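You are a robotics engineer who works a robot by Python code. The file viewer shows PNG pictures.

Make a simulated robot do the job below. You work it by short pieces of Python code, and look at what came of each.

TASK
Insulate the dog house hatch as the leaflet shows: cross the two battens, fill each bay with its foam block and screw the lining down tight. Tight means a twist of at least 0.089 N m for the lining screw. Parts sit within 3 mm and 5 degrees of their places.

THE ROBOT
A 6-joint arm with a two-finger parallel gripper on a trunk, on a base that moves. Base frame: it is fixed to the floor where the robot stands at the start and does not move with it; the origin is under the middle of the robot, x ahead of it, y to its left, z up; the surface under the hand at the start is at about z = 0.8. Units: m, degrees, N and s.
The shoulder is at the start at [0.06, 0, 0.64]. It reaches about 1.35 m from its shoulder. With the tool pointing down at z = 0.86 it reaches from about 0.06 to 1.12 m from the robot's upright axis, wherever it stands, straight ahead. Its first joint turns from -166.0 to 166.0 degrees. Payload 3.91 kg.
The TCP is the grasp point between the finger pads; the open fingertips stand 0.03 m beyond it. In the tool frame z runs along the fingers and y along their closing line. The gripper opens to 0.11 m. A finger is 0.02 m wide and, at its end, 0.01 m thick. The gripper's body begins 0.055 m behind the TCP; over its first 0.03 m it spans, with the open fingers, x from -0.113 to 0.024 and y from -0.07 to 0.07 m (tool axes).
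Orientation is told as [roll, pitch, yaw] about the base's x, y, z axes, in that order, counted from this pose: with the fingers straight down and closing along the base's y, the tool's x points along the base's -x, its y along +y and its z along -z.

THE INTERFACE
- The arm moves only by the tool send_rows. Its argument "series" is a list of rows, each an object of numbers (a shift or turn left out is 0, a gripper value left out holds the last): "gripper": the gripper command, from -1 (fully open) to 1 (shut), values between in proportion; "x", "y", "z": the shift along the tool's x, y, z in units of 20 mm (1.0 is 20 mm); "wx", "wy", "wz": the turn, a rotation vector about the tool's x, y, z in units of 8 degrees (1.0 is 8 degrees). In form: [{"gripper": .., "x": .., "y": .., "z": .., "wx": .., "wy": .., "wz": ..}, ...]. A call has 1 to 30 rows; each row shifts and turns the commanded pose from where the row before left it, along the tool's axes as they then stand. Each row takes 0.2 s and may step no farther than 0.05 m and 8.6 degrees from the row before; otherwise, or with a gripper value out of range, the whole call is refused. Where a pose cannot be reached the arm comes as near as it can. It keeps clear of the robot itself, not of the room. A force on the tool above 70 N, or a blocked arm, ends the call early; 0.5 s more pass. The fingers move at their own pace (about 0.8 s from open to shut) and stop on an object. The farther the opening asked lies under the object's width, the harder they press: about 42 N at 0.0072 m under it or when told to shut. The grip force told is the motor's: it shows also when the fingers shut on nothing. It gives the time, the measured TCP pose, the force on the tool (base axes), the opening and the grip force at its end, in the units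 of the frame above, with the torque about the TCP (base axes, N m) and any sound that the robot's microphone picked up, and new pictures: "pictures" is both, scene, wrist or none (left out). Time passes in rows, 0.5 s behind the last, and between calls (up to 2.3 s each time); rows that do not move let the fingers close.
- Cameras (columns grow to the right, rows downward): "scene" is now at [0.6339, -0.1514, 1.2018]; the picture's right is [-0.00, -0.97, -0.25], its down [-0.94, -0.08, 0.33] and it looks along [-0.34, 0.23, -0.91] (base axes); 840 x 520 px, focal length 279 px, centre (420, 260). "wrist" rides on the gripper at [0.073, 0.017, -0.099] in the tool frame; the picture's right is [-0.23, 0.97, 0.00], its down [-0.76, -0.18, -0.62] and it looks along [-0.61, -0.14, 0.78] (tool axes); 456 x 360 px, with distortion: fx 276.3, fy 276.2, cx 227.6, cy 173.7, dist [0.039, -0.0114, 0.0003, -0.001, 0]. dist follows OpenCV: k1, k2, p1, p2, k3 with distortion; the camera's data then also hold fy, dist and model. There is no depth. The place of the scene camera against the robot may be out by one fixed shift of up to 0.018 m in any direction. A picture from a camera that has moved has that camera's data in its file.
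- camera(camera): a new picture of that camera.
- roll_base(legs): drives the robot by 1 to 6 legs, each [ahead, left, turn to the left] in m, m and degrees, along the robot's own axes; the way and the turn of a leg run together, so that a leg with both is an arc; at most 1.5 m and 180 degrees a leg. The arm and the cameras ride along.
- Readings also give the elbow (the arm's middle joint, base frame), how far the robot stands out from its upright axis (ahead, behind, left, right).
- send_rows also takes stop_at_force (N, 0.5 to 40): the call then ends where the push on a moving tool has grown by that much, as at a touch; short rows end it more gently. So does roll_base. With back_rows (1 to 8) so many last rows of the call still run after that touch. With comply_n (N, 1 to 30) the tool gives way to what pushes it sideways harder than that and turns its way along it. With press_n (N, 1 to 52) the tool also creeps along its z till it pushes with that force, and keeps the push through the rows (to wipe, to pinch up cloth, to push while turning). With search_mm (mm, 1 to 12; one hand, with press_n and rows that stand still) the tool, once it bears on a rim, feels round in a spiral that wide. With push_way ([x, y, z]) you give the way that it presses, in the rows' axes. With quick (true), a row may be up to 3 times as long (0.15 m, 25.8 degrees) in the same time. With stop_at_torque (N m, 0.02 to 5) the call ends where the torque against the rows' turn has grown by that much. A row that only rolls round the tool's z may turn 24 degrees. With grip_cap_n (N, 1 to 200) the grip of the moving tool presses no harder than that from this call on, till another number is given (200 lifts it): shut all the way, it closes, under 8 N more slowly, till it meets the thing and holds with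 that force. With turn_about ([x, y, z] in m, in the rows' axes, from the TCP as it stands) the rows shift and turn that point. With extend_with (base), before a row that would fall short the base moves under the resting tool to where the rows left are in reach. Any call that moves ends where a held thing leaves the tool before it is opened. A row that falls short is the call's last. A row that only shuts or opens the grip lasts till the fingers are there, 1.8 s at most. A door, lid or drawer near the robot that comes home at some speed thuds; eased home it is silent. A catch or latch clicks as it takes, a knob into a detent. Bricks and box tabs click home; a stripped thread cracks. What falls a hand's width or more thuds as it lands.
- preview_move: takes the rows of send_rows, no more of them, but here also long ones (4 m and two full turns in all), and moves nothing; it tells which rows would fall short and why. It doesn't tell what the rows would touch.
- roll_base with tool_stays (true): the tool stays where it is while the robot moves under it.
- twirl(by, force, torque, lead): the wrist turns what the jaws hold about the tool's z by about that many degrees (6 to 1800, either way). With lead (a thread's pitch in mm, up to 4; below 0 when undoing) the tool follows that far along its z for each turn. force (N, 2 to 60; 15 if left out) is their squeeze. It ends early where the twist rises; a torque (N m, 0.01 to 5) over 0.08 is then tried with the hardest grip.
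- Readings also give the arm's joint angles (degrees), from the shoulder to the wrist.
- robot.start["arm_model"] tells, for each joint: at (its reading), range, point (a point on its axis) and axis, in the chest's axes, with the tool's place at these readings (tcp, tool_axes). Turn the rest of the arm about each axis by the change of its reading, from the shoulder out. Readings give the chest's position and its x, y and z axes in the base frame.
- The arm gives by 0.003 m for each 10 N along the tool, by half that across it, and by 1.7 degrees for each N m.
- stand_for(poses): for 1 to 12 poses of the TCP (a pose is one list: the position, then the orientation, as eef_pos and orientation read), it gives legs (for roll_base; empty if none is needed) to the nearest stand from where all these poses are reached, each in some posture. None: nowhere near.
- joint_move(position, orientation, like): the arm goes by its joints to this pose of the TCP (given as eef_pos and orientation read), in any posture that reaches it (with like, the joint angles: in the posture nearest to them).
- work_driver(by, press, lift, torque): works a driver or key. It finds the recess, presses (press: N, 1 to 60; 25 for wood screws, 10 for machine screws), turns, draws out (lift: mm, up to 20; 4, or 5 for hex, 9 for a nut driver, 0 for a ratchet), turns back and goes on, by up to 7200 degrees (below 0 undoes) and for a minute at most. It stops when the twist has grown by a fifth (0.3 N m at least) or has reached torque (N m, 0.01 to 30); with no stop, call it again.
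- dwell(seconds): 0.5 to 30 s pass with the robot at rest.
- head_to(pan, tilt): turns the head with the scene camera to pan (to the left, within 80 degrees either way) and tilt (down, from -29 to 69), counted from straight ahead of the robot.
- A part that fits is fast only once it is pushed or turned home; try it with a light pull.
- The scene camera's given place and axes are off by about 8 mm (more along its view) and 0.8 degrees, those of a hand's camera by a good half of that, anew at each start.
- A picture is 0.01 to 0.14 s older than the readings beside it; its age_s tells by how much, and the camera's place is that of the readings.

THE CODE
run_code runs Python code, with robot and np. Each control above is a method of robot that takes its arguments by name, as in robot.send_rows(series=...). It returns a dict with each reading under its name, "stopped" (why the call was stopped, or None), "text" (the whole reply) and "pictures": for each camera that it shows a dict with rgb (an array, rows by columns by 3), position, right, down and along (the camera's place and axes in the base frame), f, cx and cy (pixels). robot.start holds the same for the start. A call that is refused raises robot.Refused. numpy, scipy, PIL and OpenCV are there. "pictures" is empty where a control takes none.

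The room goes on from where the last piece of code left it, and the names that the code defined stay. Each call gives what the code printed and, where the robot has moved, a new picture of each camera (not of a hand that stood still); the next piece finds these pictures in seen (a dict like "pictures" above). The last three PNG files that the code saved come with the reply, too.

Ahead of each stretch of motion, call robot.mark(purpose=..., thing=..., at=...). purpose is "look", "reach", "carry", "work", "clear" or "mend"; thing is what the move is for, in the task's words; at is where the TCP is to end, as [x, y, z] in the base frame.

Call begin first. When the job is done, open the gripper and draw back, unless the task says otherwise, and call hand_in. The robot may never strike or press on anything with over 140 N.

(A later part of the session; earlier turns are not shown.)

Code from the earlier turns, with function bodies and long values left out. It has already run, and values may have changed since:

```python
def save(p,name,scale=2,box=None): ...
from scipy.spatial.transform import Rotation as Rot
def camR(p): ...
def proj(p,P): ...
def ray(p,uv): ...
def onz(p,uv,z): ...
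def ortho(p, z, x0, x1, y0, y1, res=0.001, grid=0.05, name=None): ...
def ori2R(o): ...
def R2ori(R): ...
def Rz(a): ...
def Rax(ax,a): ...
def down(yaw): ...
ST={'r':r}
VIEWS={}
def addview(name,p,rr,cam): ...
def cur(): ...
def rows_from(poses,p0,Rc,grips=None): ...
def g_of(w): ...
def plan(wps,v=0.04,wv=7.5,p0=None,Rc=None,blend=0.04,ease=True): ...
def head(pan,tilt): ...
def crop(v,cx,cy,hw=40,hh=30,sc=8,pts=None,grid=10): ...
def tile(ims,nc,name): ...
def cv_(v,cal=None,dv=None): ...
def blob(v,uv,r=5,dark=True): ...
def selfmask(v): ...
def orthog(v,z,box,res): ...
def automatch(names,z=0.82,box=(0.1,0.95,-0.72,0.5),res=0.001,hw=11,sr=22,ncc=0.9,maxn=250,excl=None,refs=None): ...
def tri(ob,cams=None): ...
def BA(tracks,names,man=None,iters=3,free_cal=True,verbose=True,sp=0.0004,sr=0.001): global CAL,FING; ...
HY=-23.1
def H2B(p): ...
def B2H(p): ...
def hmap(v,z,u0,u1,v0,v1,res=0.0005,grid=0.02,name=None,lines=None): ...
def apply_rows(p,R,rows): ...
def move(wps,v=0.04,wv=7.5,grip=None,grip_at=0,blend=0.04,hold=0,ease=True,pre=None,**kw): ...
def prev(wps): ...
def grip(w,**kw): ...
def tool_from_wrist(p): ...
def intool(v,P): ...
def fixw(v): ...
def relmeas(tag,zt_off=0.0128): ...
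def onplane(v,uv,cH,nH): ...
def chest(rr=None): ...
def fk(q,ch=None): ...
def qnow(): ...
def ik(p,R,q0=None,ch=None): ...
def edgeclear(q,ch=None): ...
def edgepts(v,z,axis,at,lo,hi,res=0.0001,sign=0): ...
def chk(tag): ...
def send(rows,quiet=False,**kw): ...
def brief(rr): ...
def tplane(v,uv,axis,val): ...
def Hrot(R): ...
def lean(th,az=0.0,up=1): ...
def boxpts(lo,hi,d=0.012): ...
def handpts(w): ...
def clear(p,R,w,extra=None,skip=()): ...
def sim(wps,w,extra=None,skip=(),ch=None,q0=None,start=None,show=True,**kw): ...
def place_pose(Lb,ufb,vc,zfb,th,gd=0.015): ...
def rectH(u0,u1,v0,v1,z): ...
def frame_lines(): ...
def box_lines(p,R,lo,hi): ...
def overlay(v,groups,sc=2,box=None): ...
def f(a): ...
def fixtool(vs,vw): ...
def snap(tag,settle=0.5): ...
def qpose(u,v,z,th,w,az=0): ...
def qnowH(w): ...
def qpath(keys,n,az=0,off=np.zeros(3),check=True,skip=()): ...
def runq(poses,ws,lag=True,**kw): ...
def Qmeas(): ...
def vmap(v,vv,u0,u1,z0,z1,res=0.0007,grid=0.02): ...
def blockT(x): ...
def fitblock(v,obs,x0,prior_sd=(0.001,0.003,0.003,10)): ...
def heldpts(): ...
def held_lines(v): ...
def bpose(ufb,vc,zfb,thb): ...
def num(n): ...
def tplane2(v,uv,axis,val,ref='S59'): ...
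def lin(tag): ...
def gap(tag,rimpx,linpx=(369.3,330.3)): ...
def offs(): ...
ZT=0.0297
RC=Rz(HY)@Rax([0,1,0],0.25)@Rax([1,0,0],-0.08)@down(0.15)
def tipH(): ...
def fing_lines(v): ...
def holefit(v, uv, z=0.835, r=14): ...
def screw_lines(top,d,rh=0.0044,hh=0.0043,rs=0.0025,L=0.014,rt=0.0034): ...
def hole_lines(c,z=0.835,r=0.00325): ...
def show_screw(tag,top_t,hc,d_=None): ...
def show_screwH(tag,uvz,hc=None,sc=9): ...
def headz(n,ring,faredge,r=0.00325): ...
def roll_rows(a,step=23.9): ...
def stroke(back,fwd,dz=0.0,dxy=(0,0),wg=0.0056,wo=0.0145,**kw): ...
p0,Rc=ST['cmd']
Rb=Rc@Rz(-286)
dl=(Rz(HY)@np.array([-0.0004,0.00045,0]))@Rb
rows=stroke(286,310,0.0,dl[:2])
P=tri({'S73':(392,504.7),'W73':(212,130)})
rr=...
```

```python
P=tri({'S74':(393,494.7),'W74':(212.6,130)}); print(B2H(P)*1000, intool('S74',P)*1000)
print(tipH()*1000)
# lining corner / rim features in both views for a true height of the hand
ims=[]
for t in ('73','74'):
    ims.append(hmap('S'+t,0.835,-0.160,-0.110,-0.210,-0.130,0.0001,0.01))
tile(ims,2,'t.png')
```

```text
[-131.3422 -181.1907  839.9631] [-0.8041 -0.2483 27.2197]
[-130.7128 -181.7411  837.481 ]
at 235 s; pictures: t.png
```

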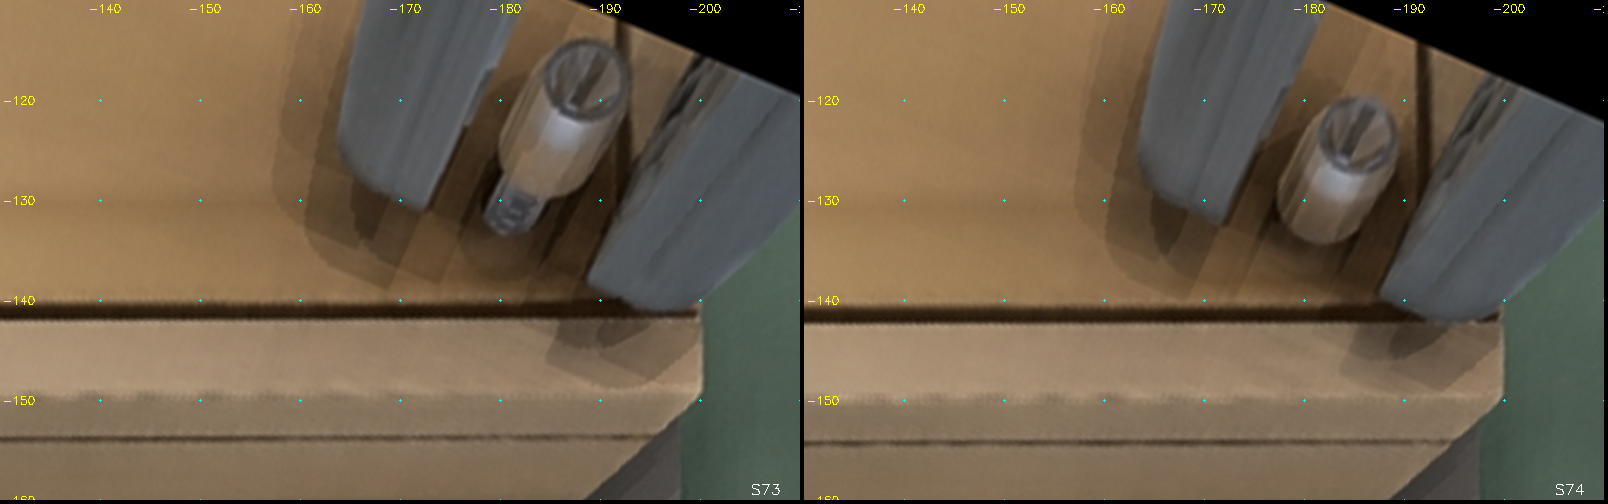

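```python
rr=send(roll_rows(-286)+[{'z':0.0012/0.02}])
rr=robot.twirl(by=450,force=15,torque=0.12,lead=1.0); ST['r']=rr
print(rr['text']); ST['cmd']=cur()
snap('75')
tile([crop('S75',430,460,70,60,7),crop('W75',210,125,50,45,8)],2,'t.png')
```

```text
t 237.9 F [0.0, -0.7, 0.1] T [0.01, -0.01, 0.0] w 0.0151 ff 0.0 q [69.8, 17.7, 0.0, 89.2, -0.1, 73.0, -129.2]
time: 252.7
eef_pos: [0.2652, -0.1881, 0.8642]
orientation: [-0.7, 0.3, -113.6]
ft_force: [-1.3, -1.1, 1.3]
mean force: [-0.78, -0.25, 1.14]
wrist_torque: [-0.07, -0.02, -0.02]
gripper_width: 0.0149
finger_force: 0.0
joint angles: [69.8, 18.0, 0.0, 88.9, -0.2, 73.5, 43.2]
elbow: [0.0845, 0.3209, 1.1895]
robot x, y, heading: [-0.0502, 0.5353, -0.8]
stands out: [0.396, 0.305, 0.305, 0.84]
chest position: [0.0116, 0.5324, 0.6399]
chest axes: [[0.9999, -0.013, -0.0032], [0.013, 0.9999, 0.0046], [0.0032, -0.0046, 1.0]]
head pan, tilt: [0.0, 20.0]
fingers rolled: 159.0
strokes: 3
stopped: the twist at the wrist rose to the torque asked for
snap 75 H [-130.4 -181.   865.2] meas-cmd [ 0.2 -0.9  1. ] [0. 0. 0.] Fm(H) [-0.73 -1.15  1.12] w 0.0149
at 253 s; pictures: scene, wrist, t.png
```

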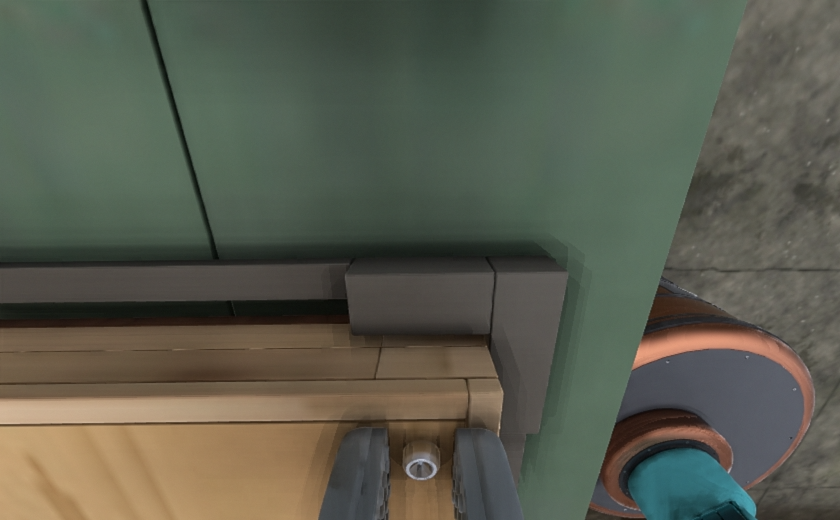

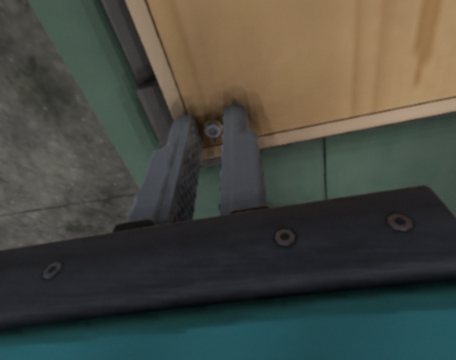

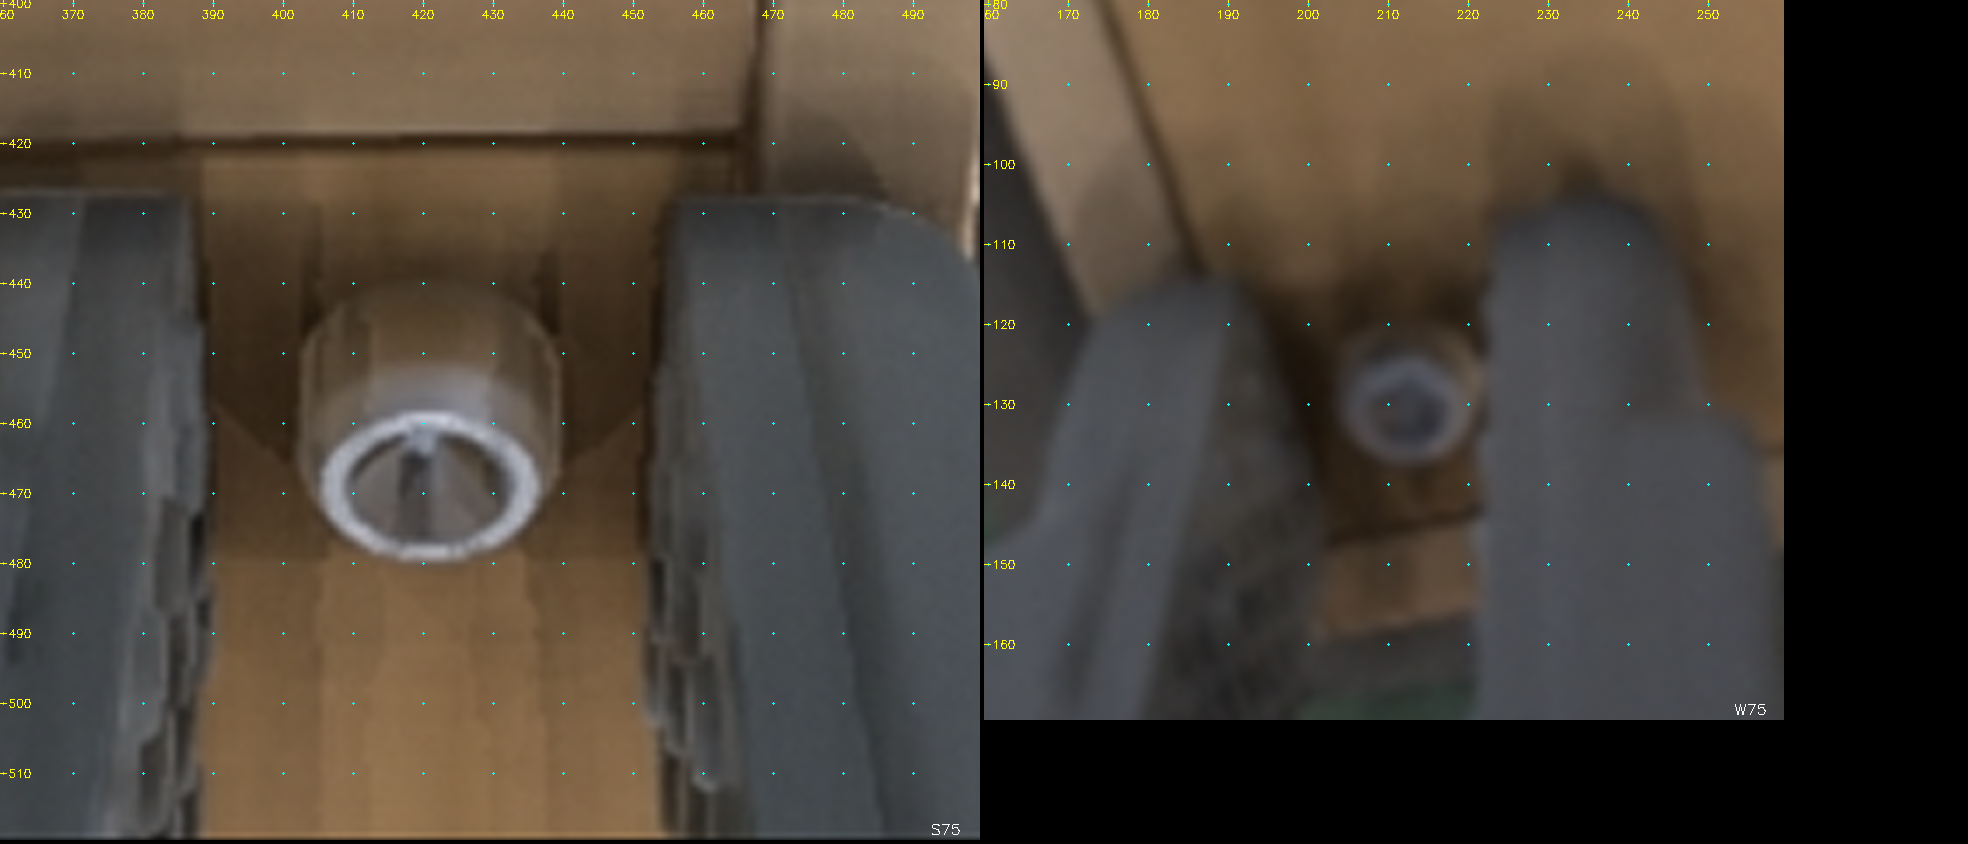

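```python
P=tri({'S75':(421,469),'W75':(212.8,130.7)}); print(B2H(P)*1000, intool('S75',P)*1000)
print(tipH()*1000, ST['meas'][1][:,2]@Rz(HY))
print(ST['r'].keys()); print(ST['r']['text'])
```

```text
[-130.471  -181.438   839.3016] [-0.5527  0.2268 25.9377]
[-130.7388 -180.8632  835.5453] [-0.0122  0.0053 -0.9999]
dict_keys(['stopped', 'text', 'time', 'eef_pos', 'orientation', 'ft_force', 'mean force', 'wrist_torque', 'gripper_width', 'finger_force', 'joint angles', 'elbow', 'robot x, y, heading', 'stands out', 'chest position', 'chest axes', 'head pan, tilt', 'pictures'])
time: 253.2
eef_pos: [0.2652, -0.1881, 0.8642]
orientation: [-0.7, 0.3, -113.6]
ft_force: [-1.2, -1.7, 1.3]
mean force: [-1.12, -0.77, 1.12]
wrist_torque: [-0.07, 0.02, -0.04]
gripper_width: 0.0149
finger_force: 0.2
joint angles: [69.8, 18.0, 0.0, 88.9, -0.2, 73.5, 43.2]
elbow: [0.0845, 0.3209, 1.1895]
robot x, y, heading: [-0.0502, 0.5353, -0.8]
stands out: [0.395, 0.305, 0.305, 0.84]
chest position: [0.0116, 0.5324, 0.6399]
chest axes: [[0.9999, -0.013, -0.0032], [0.013, 0.9999, 0.0046], [0.0032, -0.0046, 1.0]]
head pan, tilt: [0.0, 20.0]
at 253 s; pictures: none, as the robot has not moved
```

```python
rr=send([{'z':-0.0010/0.02},{'x':0.0},{'x':0.0}])
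rr=robot.twirl(by=60,force=40,torque=0.14,lead=0.2); ST['r']=rr
print(rr['text']); ST['cmd']=cur()
snap('76')
tile([crop('S76',420,460,70,60,7),crop('W76',210,125,50,45,8)],2,'t.png')
```

```text
t 253.8 F [1.2, -0.2, 0.6] T [-0.01, 0.01, 0.0] w 0.0149 ff 0.0 q [69.8, 17.9, 0.0, 88.9, -0.1, 73.6, 43.2]
   > mean force: [-0.04, 0.03, -0.11]
time: 267.3
eef_pos: [0.2656, -0.1881, 0.8657]
orientation: [-0.6, 0.2, -151.3]
ft_force: [0.1, 0.3, -0.2]
mean force: [0.11, 0.13, 0.28]
wrist_torque: [0.0, -0.02, 0.02]
gripper_width: 0.0143
finger_force: 0.0
joint angles: [69.9, 17.9, 0.0, 88.9, 0.2, 73.5, 80.6]
elbow: [0.0845, 0.3209, 1.1895]
robot x, y, heading: [-0.0502, 0.5353, -0.8]
stands out: [0.423, 0.305, 0.305, 0.807]
chest position: [0.0117, 0.5324, 0.6399]
chest axes: [[0.9999, -0.013, -0.0033], [0.013, 0.9999, 0.0046], [0.0033, -0.0046, 1.0]]
head pan, tilt: [0.0, 20.0]
fingers rolled: 60.0
strokes: 2
snap 76 H [-130.3 -181.2  866.1] meas-cmd [-0.1 -1.2  0.4] [0. 0. 0.] Fm(H) [ 0.12 -0.32 -0.36] w 0.0143
at 268 s; pictures: scene, wrist, t.png
```

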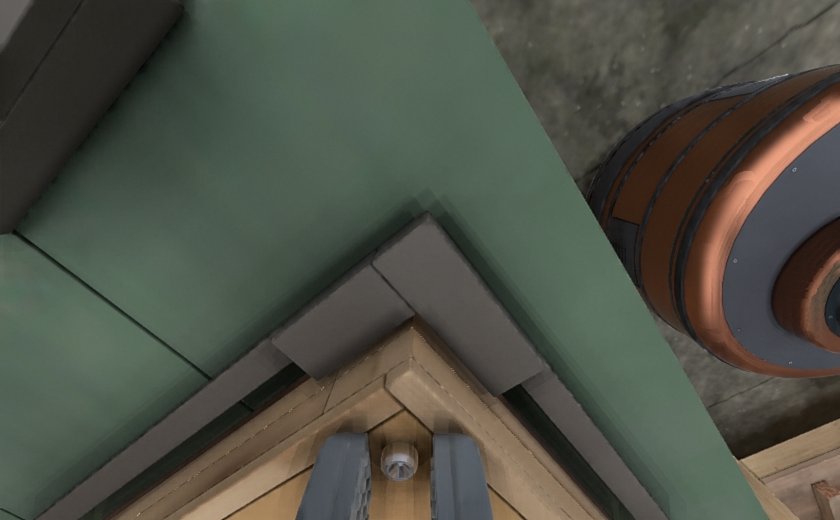

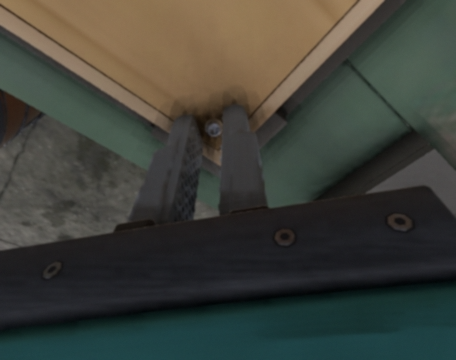

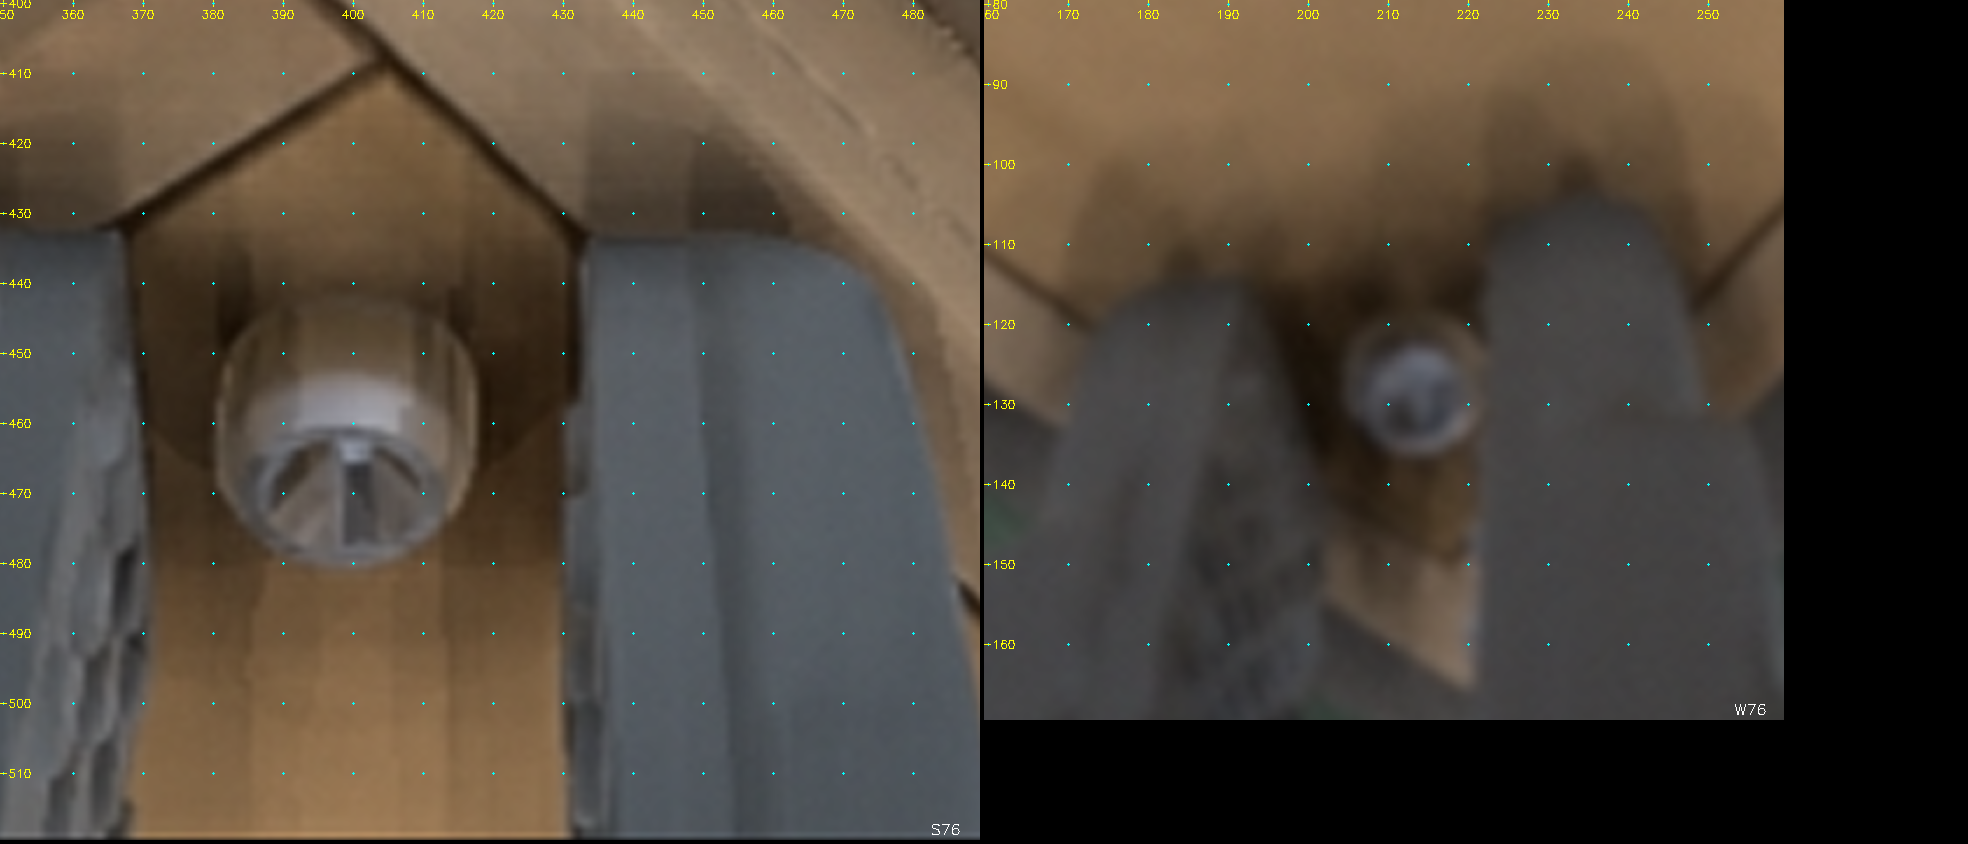

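```python
def headmap(n,ring,z,hw=0.006,res=0.00003):
    c=B2H(onz(cv_(n),np.array([ring]),z)[0])
    im=hmap(n,z,c[0]-hw,c[0]+hw,c[1]-hw,c[1]+hw,res,0).astype(float)
    im=(im-np.percentile(im,1))/(np.percentile(im,99.5)-np.percentile(im,1)); return (np.clip(im,0,1)**0.8*255).astype(np.uint8)
ims=[headmap('S71',(455.3,505.4),0.8466),headmap('S72',(389.3,500.3),0.8443),headmap('S73',(392,504.7),0.843),headmap('S74',(393,494.7),0.840),headmap('S75',(421,469),0.8393),headmap('S76',(399,470.5),0.8392),headmap('S67',(467.5,351),0.8371),headmap('S67',(706,352),0.8371)]
tile(ims,4,'t.png')
P=tri({'S76':(399,470.5),'W76':(213.6,129.5)}); print(B2H(P)*1000, intool('S76',P)*1000)
```

```text
[-130.4826 -181.4948  839.2463] [-0.4467  0.3717 26.8765]
at 268 s; pictures: t.png
```

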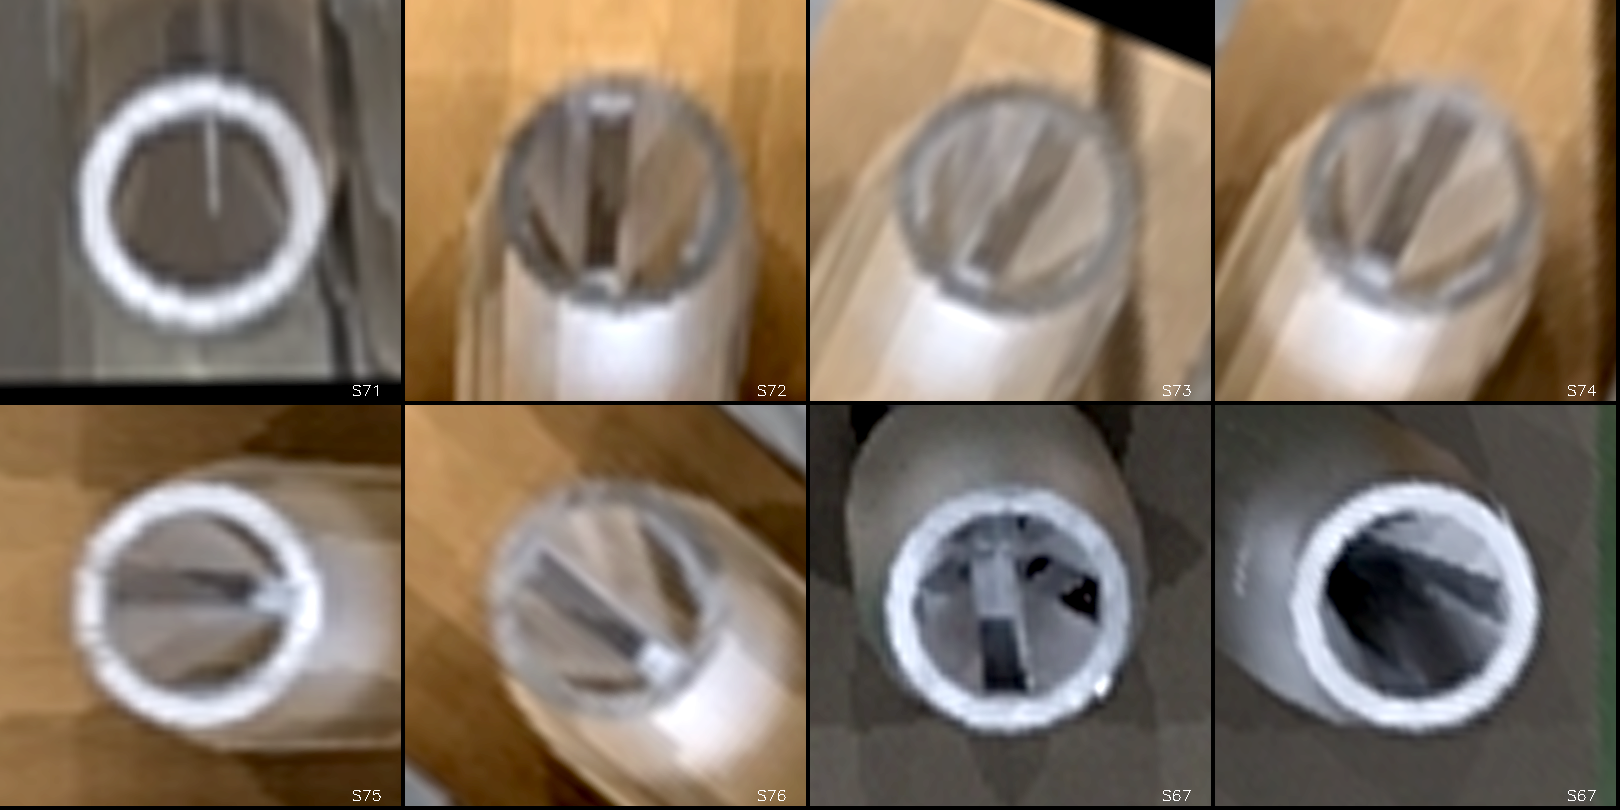

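```python
def tq(n=4):
    T=[];F=[]
    for _ in range(n):
        r=robot.dwell(seconds=0.5); ST['r']=r; T.append(r['wrist_torque']); F.append(r['mean force'])
    print('Tz',[t[2] for t in T],'mean',np.mean(T,0).round(3),'F',np.mean(F,0).round(2),'w',r['gripper_width'],'ff',r['finger_force'],'q6',r['joint angles'][-1])
rr=send([{'gripper':1.0}])
rr=send([{'wz':2/8}]*12,stop_at_torque=0.11); print(rr['stopped'])
tq(4)
```

```text
t 268.4 F [1.0, 0.7, 0.6] T [0.01, -0.09, 0.05] w 0.0074 ff 41.6 q [69.9, 18.0, 0.0, 88.8, 0.2, 73.6, 80.6]
   > mean force: [0.8, 0.14, 0.41]
t 271.9 F [-1.9, -0.8, 0.1] T [0.02, 0.07, 0.13] w 0.0073 ff 42.1 q [69.8, 18.0, 0.0, 88.8, -0.1, 73.6, 104.3]
None
Tz [0.08, 0.07, 0.04, 0.05] mean [-0.015  0.088  0.06 ] F [-3.66 -0.49  1.11] w 0.0073 ff 42.3 q6 105.0
at 274 s; pictures: scene, wrist
```

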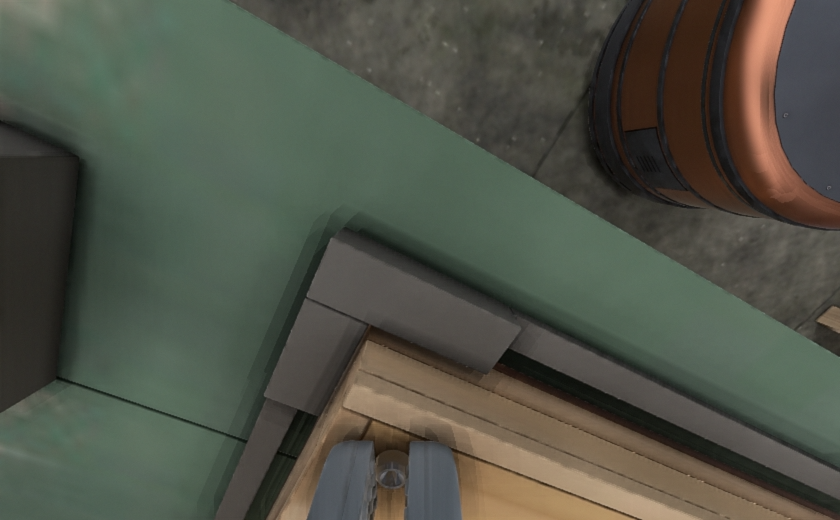

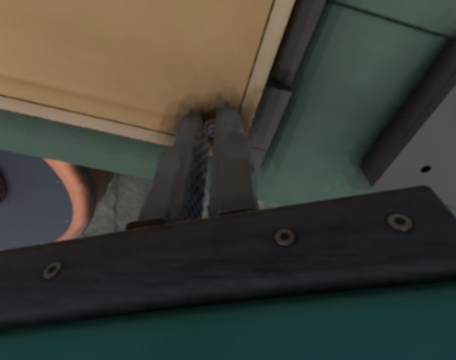

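```python
T=[]
for k in range(4):
    rr=send([{'wz':4/8}]*2); T.append(rr['wrist_torque'][2])
print(T,np.mean(T))
```

```text
t 274.9 F [-1.1, -0.9, 1.3] T [-0.04, 0.01, 0.13] w 0.0074 ff 41.9 q [69.9, 18.0, 0.0, 88.8, 0.3, 73.6, 112.5]
t 275.8 F [1.0, 3.8, 0.2] T [0.01, 0.01, 0.08] w 0.0071 ff 41.7 q [69.9, 18.0, 0.0, 88.8, 0.3, 73.6, 120.5]
t 276.5 F [0.1, -0.8, -0.4] T [-0.05, -0.01, 0.07] w 0.0065 ff 41.9 q [69.9, 17.9, 0.0, 88.9, 0.2, 73.5, 128.6]
t 277.2 F [-2.0, -3.4, 0.4] T [-0.05, -0.01, 0.07] w 0.0076 ff 42.0 q [69.8, 17.9, 0.0, 88.9, 0.0, 73.4, 136.6]
[0.13, 0.08, 0.07, 0.07] 0.08750000000000001
at 277 s; pictures: scene, wrist
```

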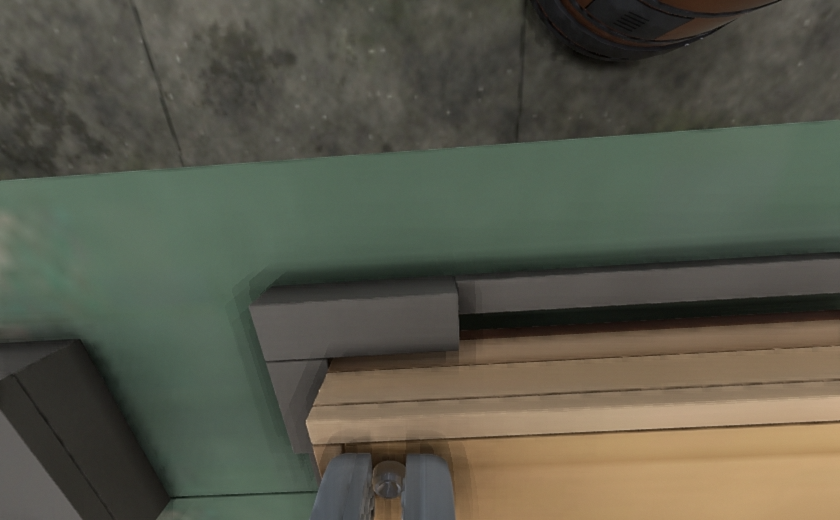

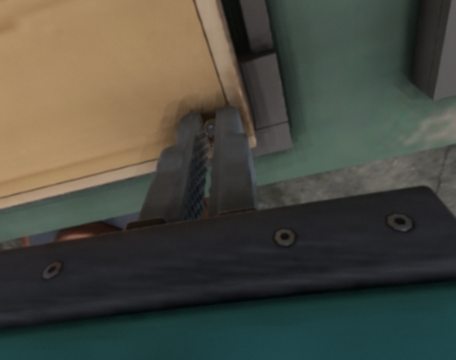

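```python
snap('77',settle=0)
tp,tR=ST['meas']; zt=tR[:,2]; print('tool z (H)',np.degrees(zt@Rz(HY))[:2])
for t in ('75','76','77'): print(t,np.degrees(VIEWS['S'+t]['tR'][:,2]@Rz(HY))[:2], B2H(VIEWS['S'+t]['tp'])*1000)
tile([crop('S77',390,470,60,50,8),crop('W77',210,125,50,45,8)],2,'t.png')
```

```text
snap 77 H [-129.8 -181.3  866.3] meas-cmd [ 0.4 -1.3  0.6] [-0.11 -0.08  0.1 ] Fm(H) [-0.51 -3.91  0.4 ] w 0.0076
tool z (H) [-0.2706  0.4204]
75 [-0.6973  0.3061] [-130.3773 -181.0219  865.2427]
76 [-0.3478  0.5282] [-130.3354 -181.1617  866.1267]
77 [-0.2706  0.4204] [-129.8307 -181.2701  866.2691]
at 277 s; pictures: t.png
```

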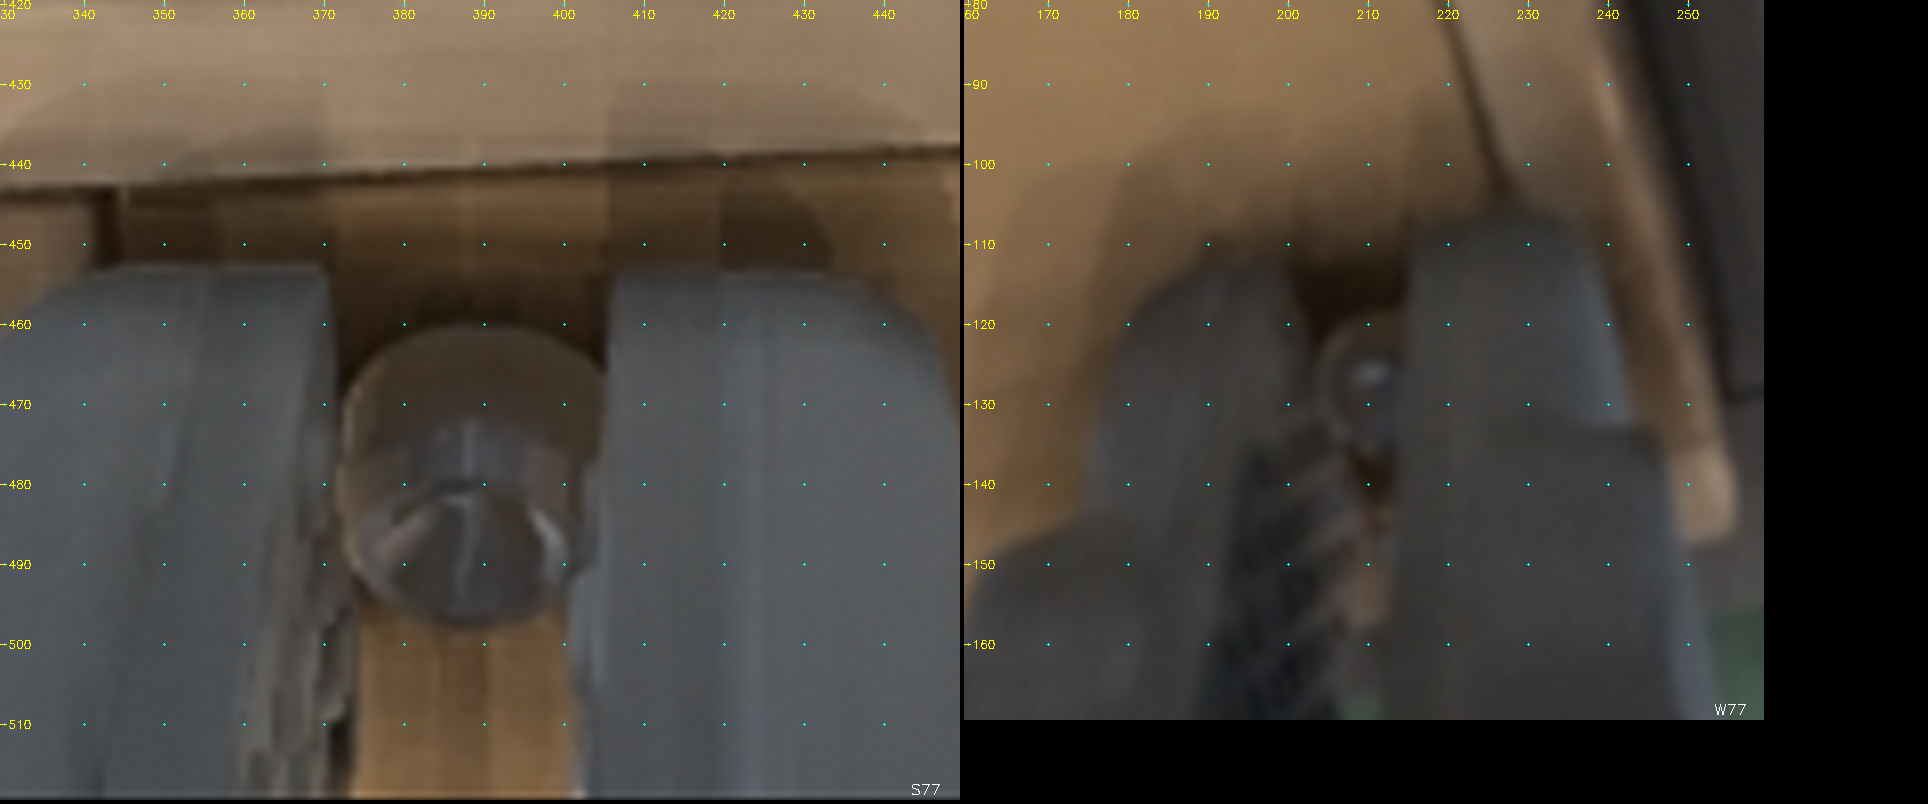

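```python
p0,Rc=ST['cmd']
rows=[{'gripper':g_of(0.0135)}]+roll_rows(-239)
pb,Rb=apply_rows(p0,Rc,rows)
# level: tool z leans (-0.35,+0.45) deg in H -> rotate it back about the fingertips
zt=Rz(HY)@np.array([np.radians(-0.35),np.radians(0.45),-1]); zt/=np.linalg.norm(zt)
dR=Rot.from_rotvec(np.cross(zt,[0,0,-1.])).as_matrix()
tipc=pb+Rb[:,2]*ZT; Rn=dR@Rb; pn=tipc-Rn[:,2]*ZT+np.array([0,0,-0.0007])+Rz(HY)@np.array([0.0,-0.0002,0])
rows+=rows_from([(pn,Rn)],pb,Rb,[None])
rr=send(rows)
snap('78')
print(np.degrees(ST['meas'][1][:,2]@Rz(HY))[:2], tipH()*1000)
tile([crop('S78',440,470,60,50,8),crop('W78',210,125,50,45,8)],2,'t.png')
```

```text
t 280.3 F [-0.3, 0.4, -0.7] T [0.0, 0.0, 0.0] w 0.0133 ff 0.0 q [69.9, 17.8, 0.0, 89.2, 0.0, 72.9, -102.1]
snap 78 H [-130.6 -181.1  865.6] meas-cmd [-0.2 -1.2  0.6] [-0.1   0.14 -0.3 ] Fm(H) [-0.18 -0.12  0.23] w 0.0133
[-0.1395 -0.0233] [-130.7181 -181.1062  835.9237]
at 281 s; pictures: scene, wrist, t.png
```

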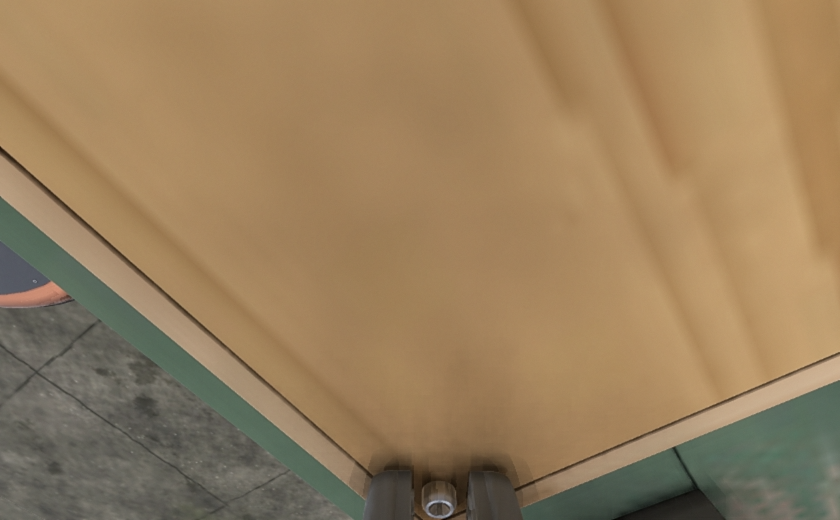

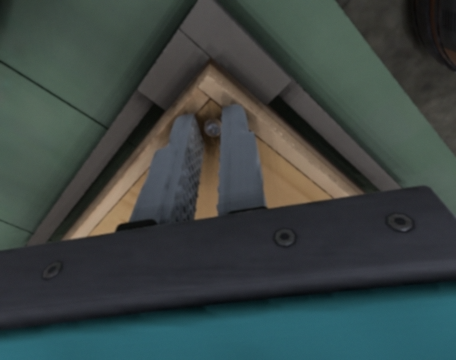

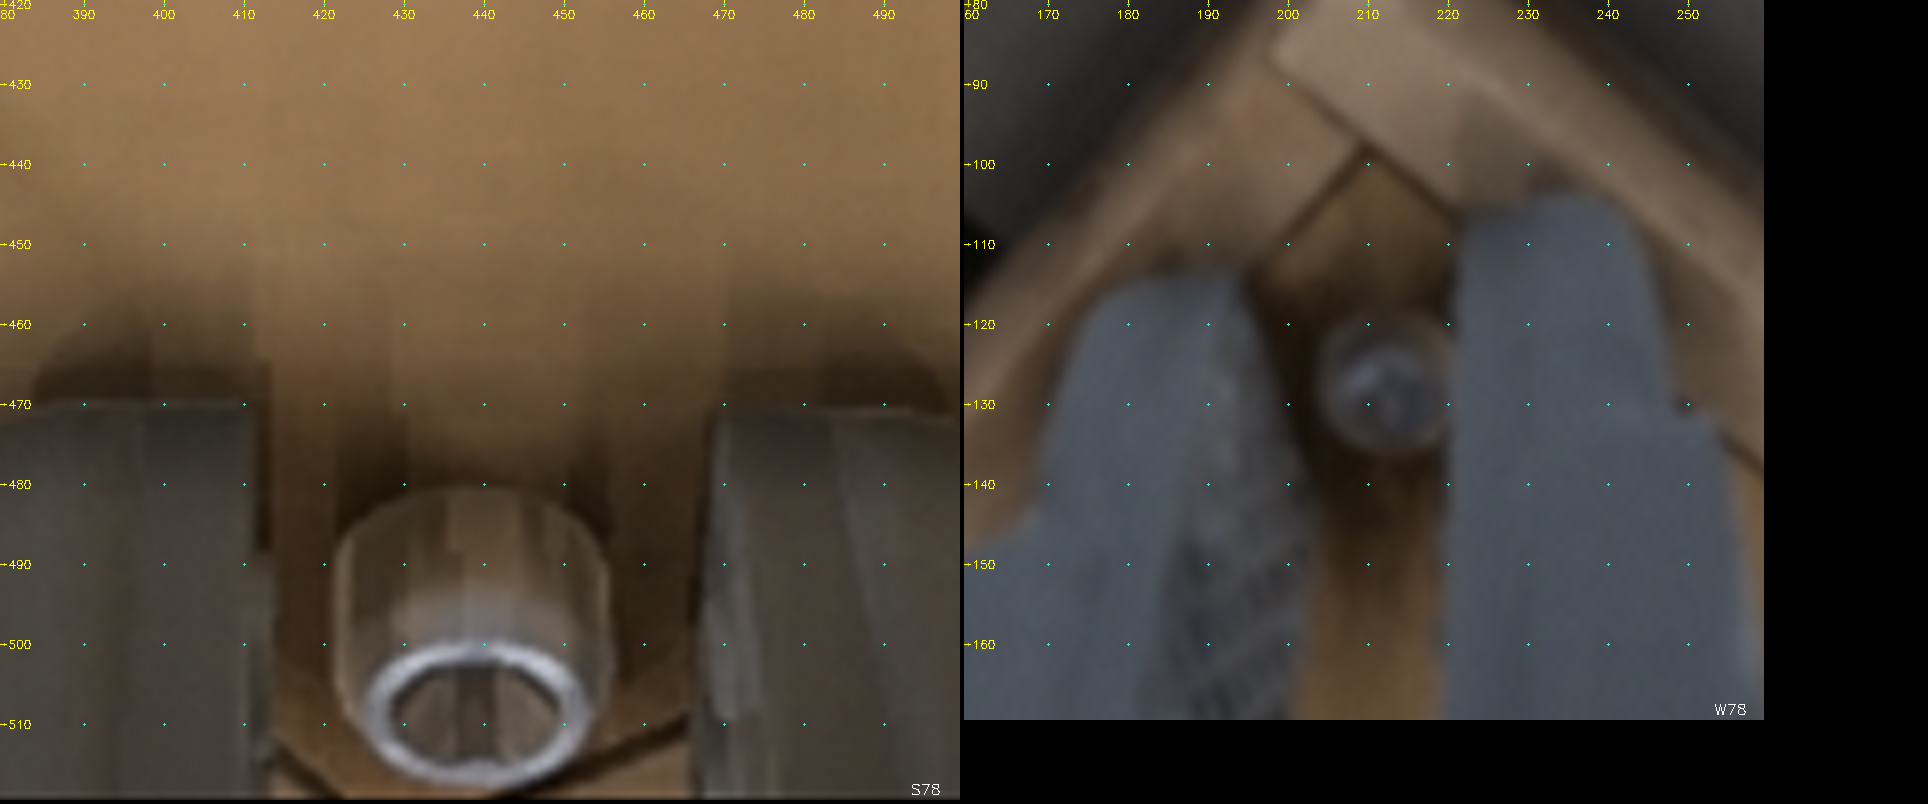

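```python
rr=send([{'z':0.0003/0.02,'y':-0.0003/0.02},{'gripper':1.0},{'x':0.0},{'x':0.0}])
rr=send([{'wz':3/8}]*16,stop_at_torque=0.12); print(rr['stopped']); print(rr['text'])
```

```text
t 281.9 F [-1.7, 0.9, 1.0] T [0.03, 0.02, -0.01] w 0.0075 ff 42.1 q [69.8, 17.8, 0.0, 89.1, -0.1, 73.0, -101.9]
   > mean force: [-1.61, 0.64, 1.3]
t 285.0 F [1.8, 1.1, 1.1] T [0.03, 0.0, -0.04] w 0.0073 ff 42.3 q [69.9, 17.8, 0.0, 89.0, 0.0, 73.1, -79.5]
   > stopped in row 9: the torque grew by the amount asked; the commanded pose is now the measured one
stopped in row 9: the torque grew by the amount asked; the commanded pose is now the measured one
time: 285.0
eef_pos: [0.2653, -0.1884, 0.8656]
orientation: [0.3, 0.1, 8.8]
ft_force: [1.8, 1.1, 1.1]
wrist_torque: [0.03, 0.0, -0.04]
gripper_width: 0.0073
finger_force: 42.3
joint angles: [69.9, 17.8, 0.0, 89.0, 0.0, 73.1, -79.5]
elbow: [0.0848, 0.3195, 1.1907]
joints allow a turn about the tool's z of: [250.0, -90.0]
robot x, y, heading: [-0.0502, 0.5353, -0.8]
stands out: [0.446, 0.305, 0.305, 0.782]
chest position: [0.0117, 0.5325, 0.6399]
chest axes: [[0.9999, -0.013, -0.0034], [0.013, 0.9999, 0.0044], [0.0033, -0.0045, 1.0]]
head pan, tilt: [0.0, 20.0]
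stopped in row 9: the torque grew by the amount asked; the commanded pose is now the measured one
at 285 s; pictures: scene, wrist
```

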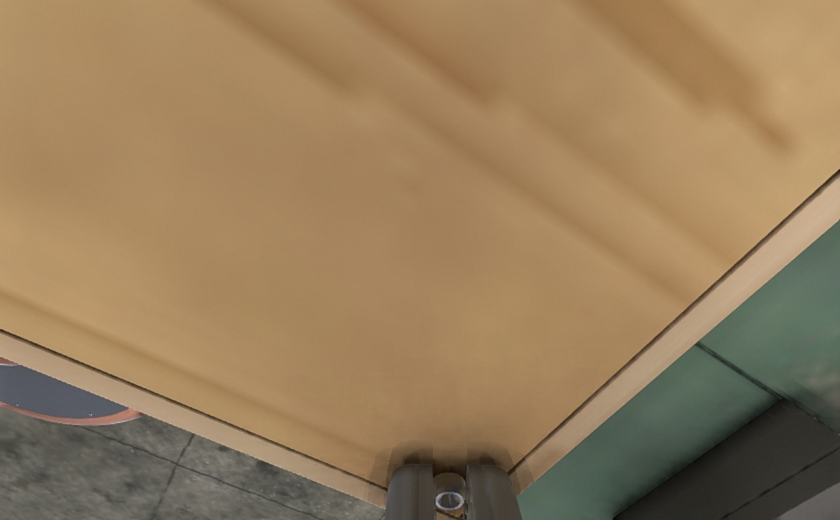

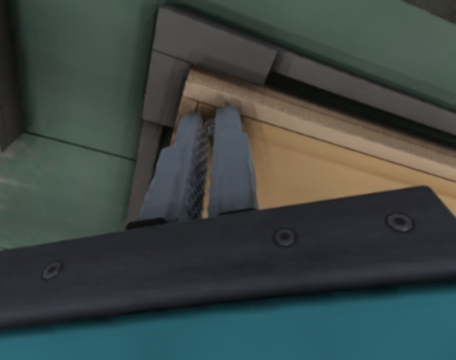

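```python
rr=send([{'wz':3/8}]*9,stop_at_torque=0.14); print(rr['stopped'])
```

```text
t 285.9 F [0.5, 1.0, 0.8] T [0.01, -0.04, 0.07] w 0.0074 ff 41.7 q [69.9, 17.9, 0.0, 89.0, 0.0, 73.2, -76.7]
   > stopped in row 3: the torque grew by the amount asked; the commanded pose is now the measured one
stopped in row 3: the torque grew by the amount asked; the commanded pose is now the measured one
at 286 s; pictures: scene, wrist
```

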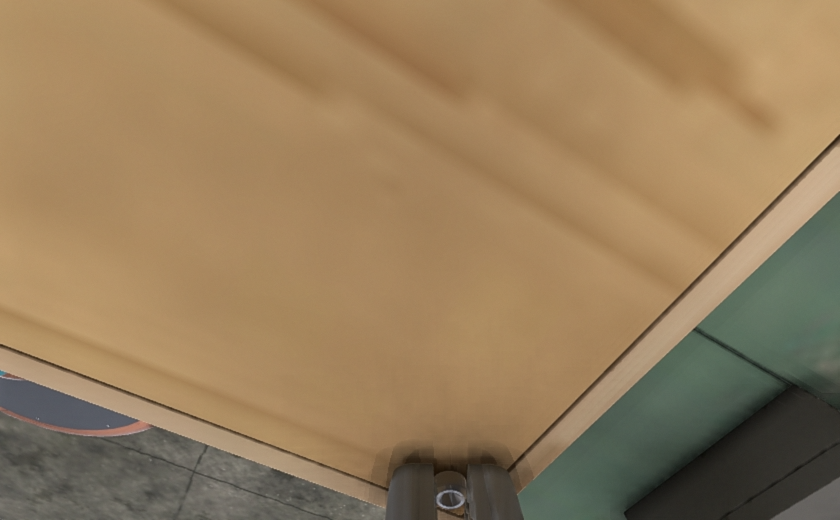

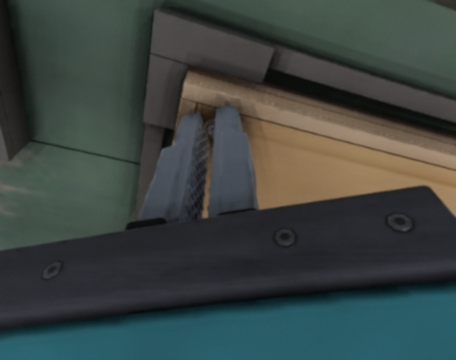

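```python
snap('79',settle=0)
ST['cmd']=ST['meas']
p0,Rc=ST['cmd']; h0=B2H(p0)
R0=Rz(HY)@down(0) if False else None
print(RC)
SC=[(-0.1321,-0.3175),(-0.1321,-0.3615),(-0.0881,-0.3175),(-0.0881,-0.3616)]
def to_screw(k,up=0.022):
    p0,Rc=ST['cmd']; h0=B2H(p0); s=SC[k]
    return [(H2B([h0[0],h0[1],h0[2]+up]),Rc),(H2B([s[0]-0.0006,s[1]+0.0005,0.8620+up+0.003]),RC),(H2B([s[0]-0.0006,s[1]+0.0005,0.8622]),RC)]
wps=to_screw(2)
q=sim(wps,0.018,v=0.035,blend=0.012)
```

```text
snap 79 H [-131.  -181.4  866. ] meas-cmd [-0.4 -1.   0.4] [0. 0. 0.] Fm(H) [0.07 1.12 0.8 ] w 0.0074
[[-0.9208  0.3899 -0.0046]
 [ 0.3899  0.9208  0.0004]
 [ 0.0044 -0.0014 -1.    ]]
rows 7 max joint step 5.9 q end [ 74.  31.  69.  -0.  80. -51.] min|q5| 75.0 edge 0.267 [((8.1, 3.0), ('finger', 'screws')), ((17.2, 0.83), ('finger', 'rimR')), ((17.4, 0.83), ('finger', 'rimN')), ((18.2, 0.83), ('finger', 'lid')), ((23.5, 0.83), ('finger', 'ledN')), ((23.5, 0.83), ('finger', 'ledR'))]
at 286 s; pictures: none, as the robot has not moved
```

```python
R0=np.diag([-1.,1.,-1.])
print(np.round(Rz(HY)@Rax([0,1,0],0.25)@Rax([1,0,0],-0.08)@down(0.15)-RC,5))
robot.mark(purpose='reach',thing='lining screw 2',at=[float(x) for x in wps[-1][0]])
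rr=move(wps,v=0.035,blend=0.012,pre=[{'gripper':g_of(0.018)}])
snap('80'); print(tipH()*1000)
tile([crop('S80',456,465,60,55,8),crop('W80',210,125,50,45,8)],2,'t.png')
```

```text
[[0. 0. 0.]
 [0. 0. 0.]
 [0. 0. 0.]]
t 288.2 F [0.0, -0.2, -0.1] T [-0.04, -0.01, 0.01] w 0.0181 ff 0.0 q [73.7, 31.0, 0.0, 69.2, -0.1, 79.5, -51.6]
   rows 8 H [ -87.9 -317.1  862.8] err mm(H) [ 0.8 -0.1  0.6] deg(H) [-0.02 -0.15  0.15] F(H) [ 0.1 -0.2 -0.1]
snap 80 H [ -87.8 -316.6  861.2] meas-cmd [ 0.9  0.4 -1. ] [-0.02 -0.15  0.15] Fm(H) [ 0.11  0.04 -0.16] w 0.0181
[ -87.8306 -316.6048  831.4822]
at 289 s; pictures: scene, wrist, t.png
```

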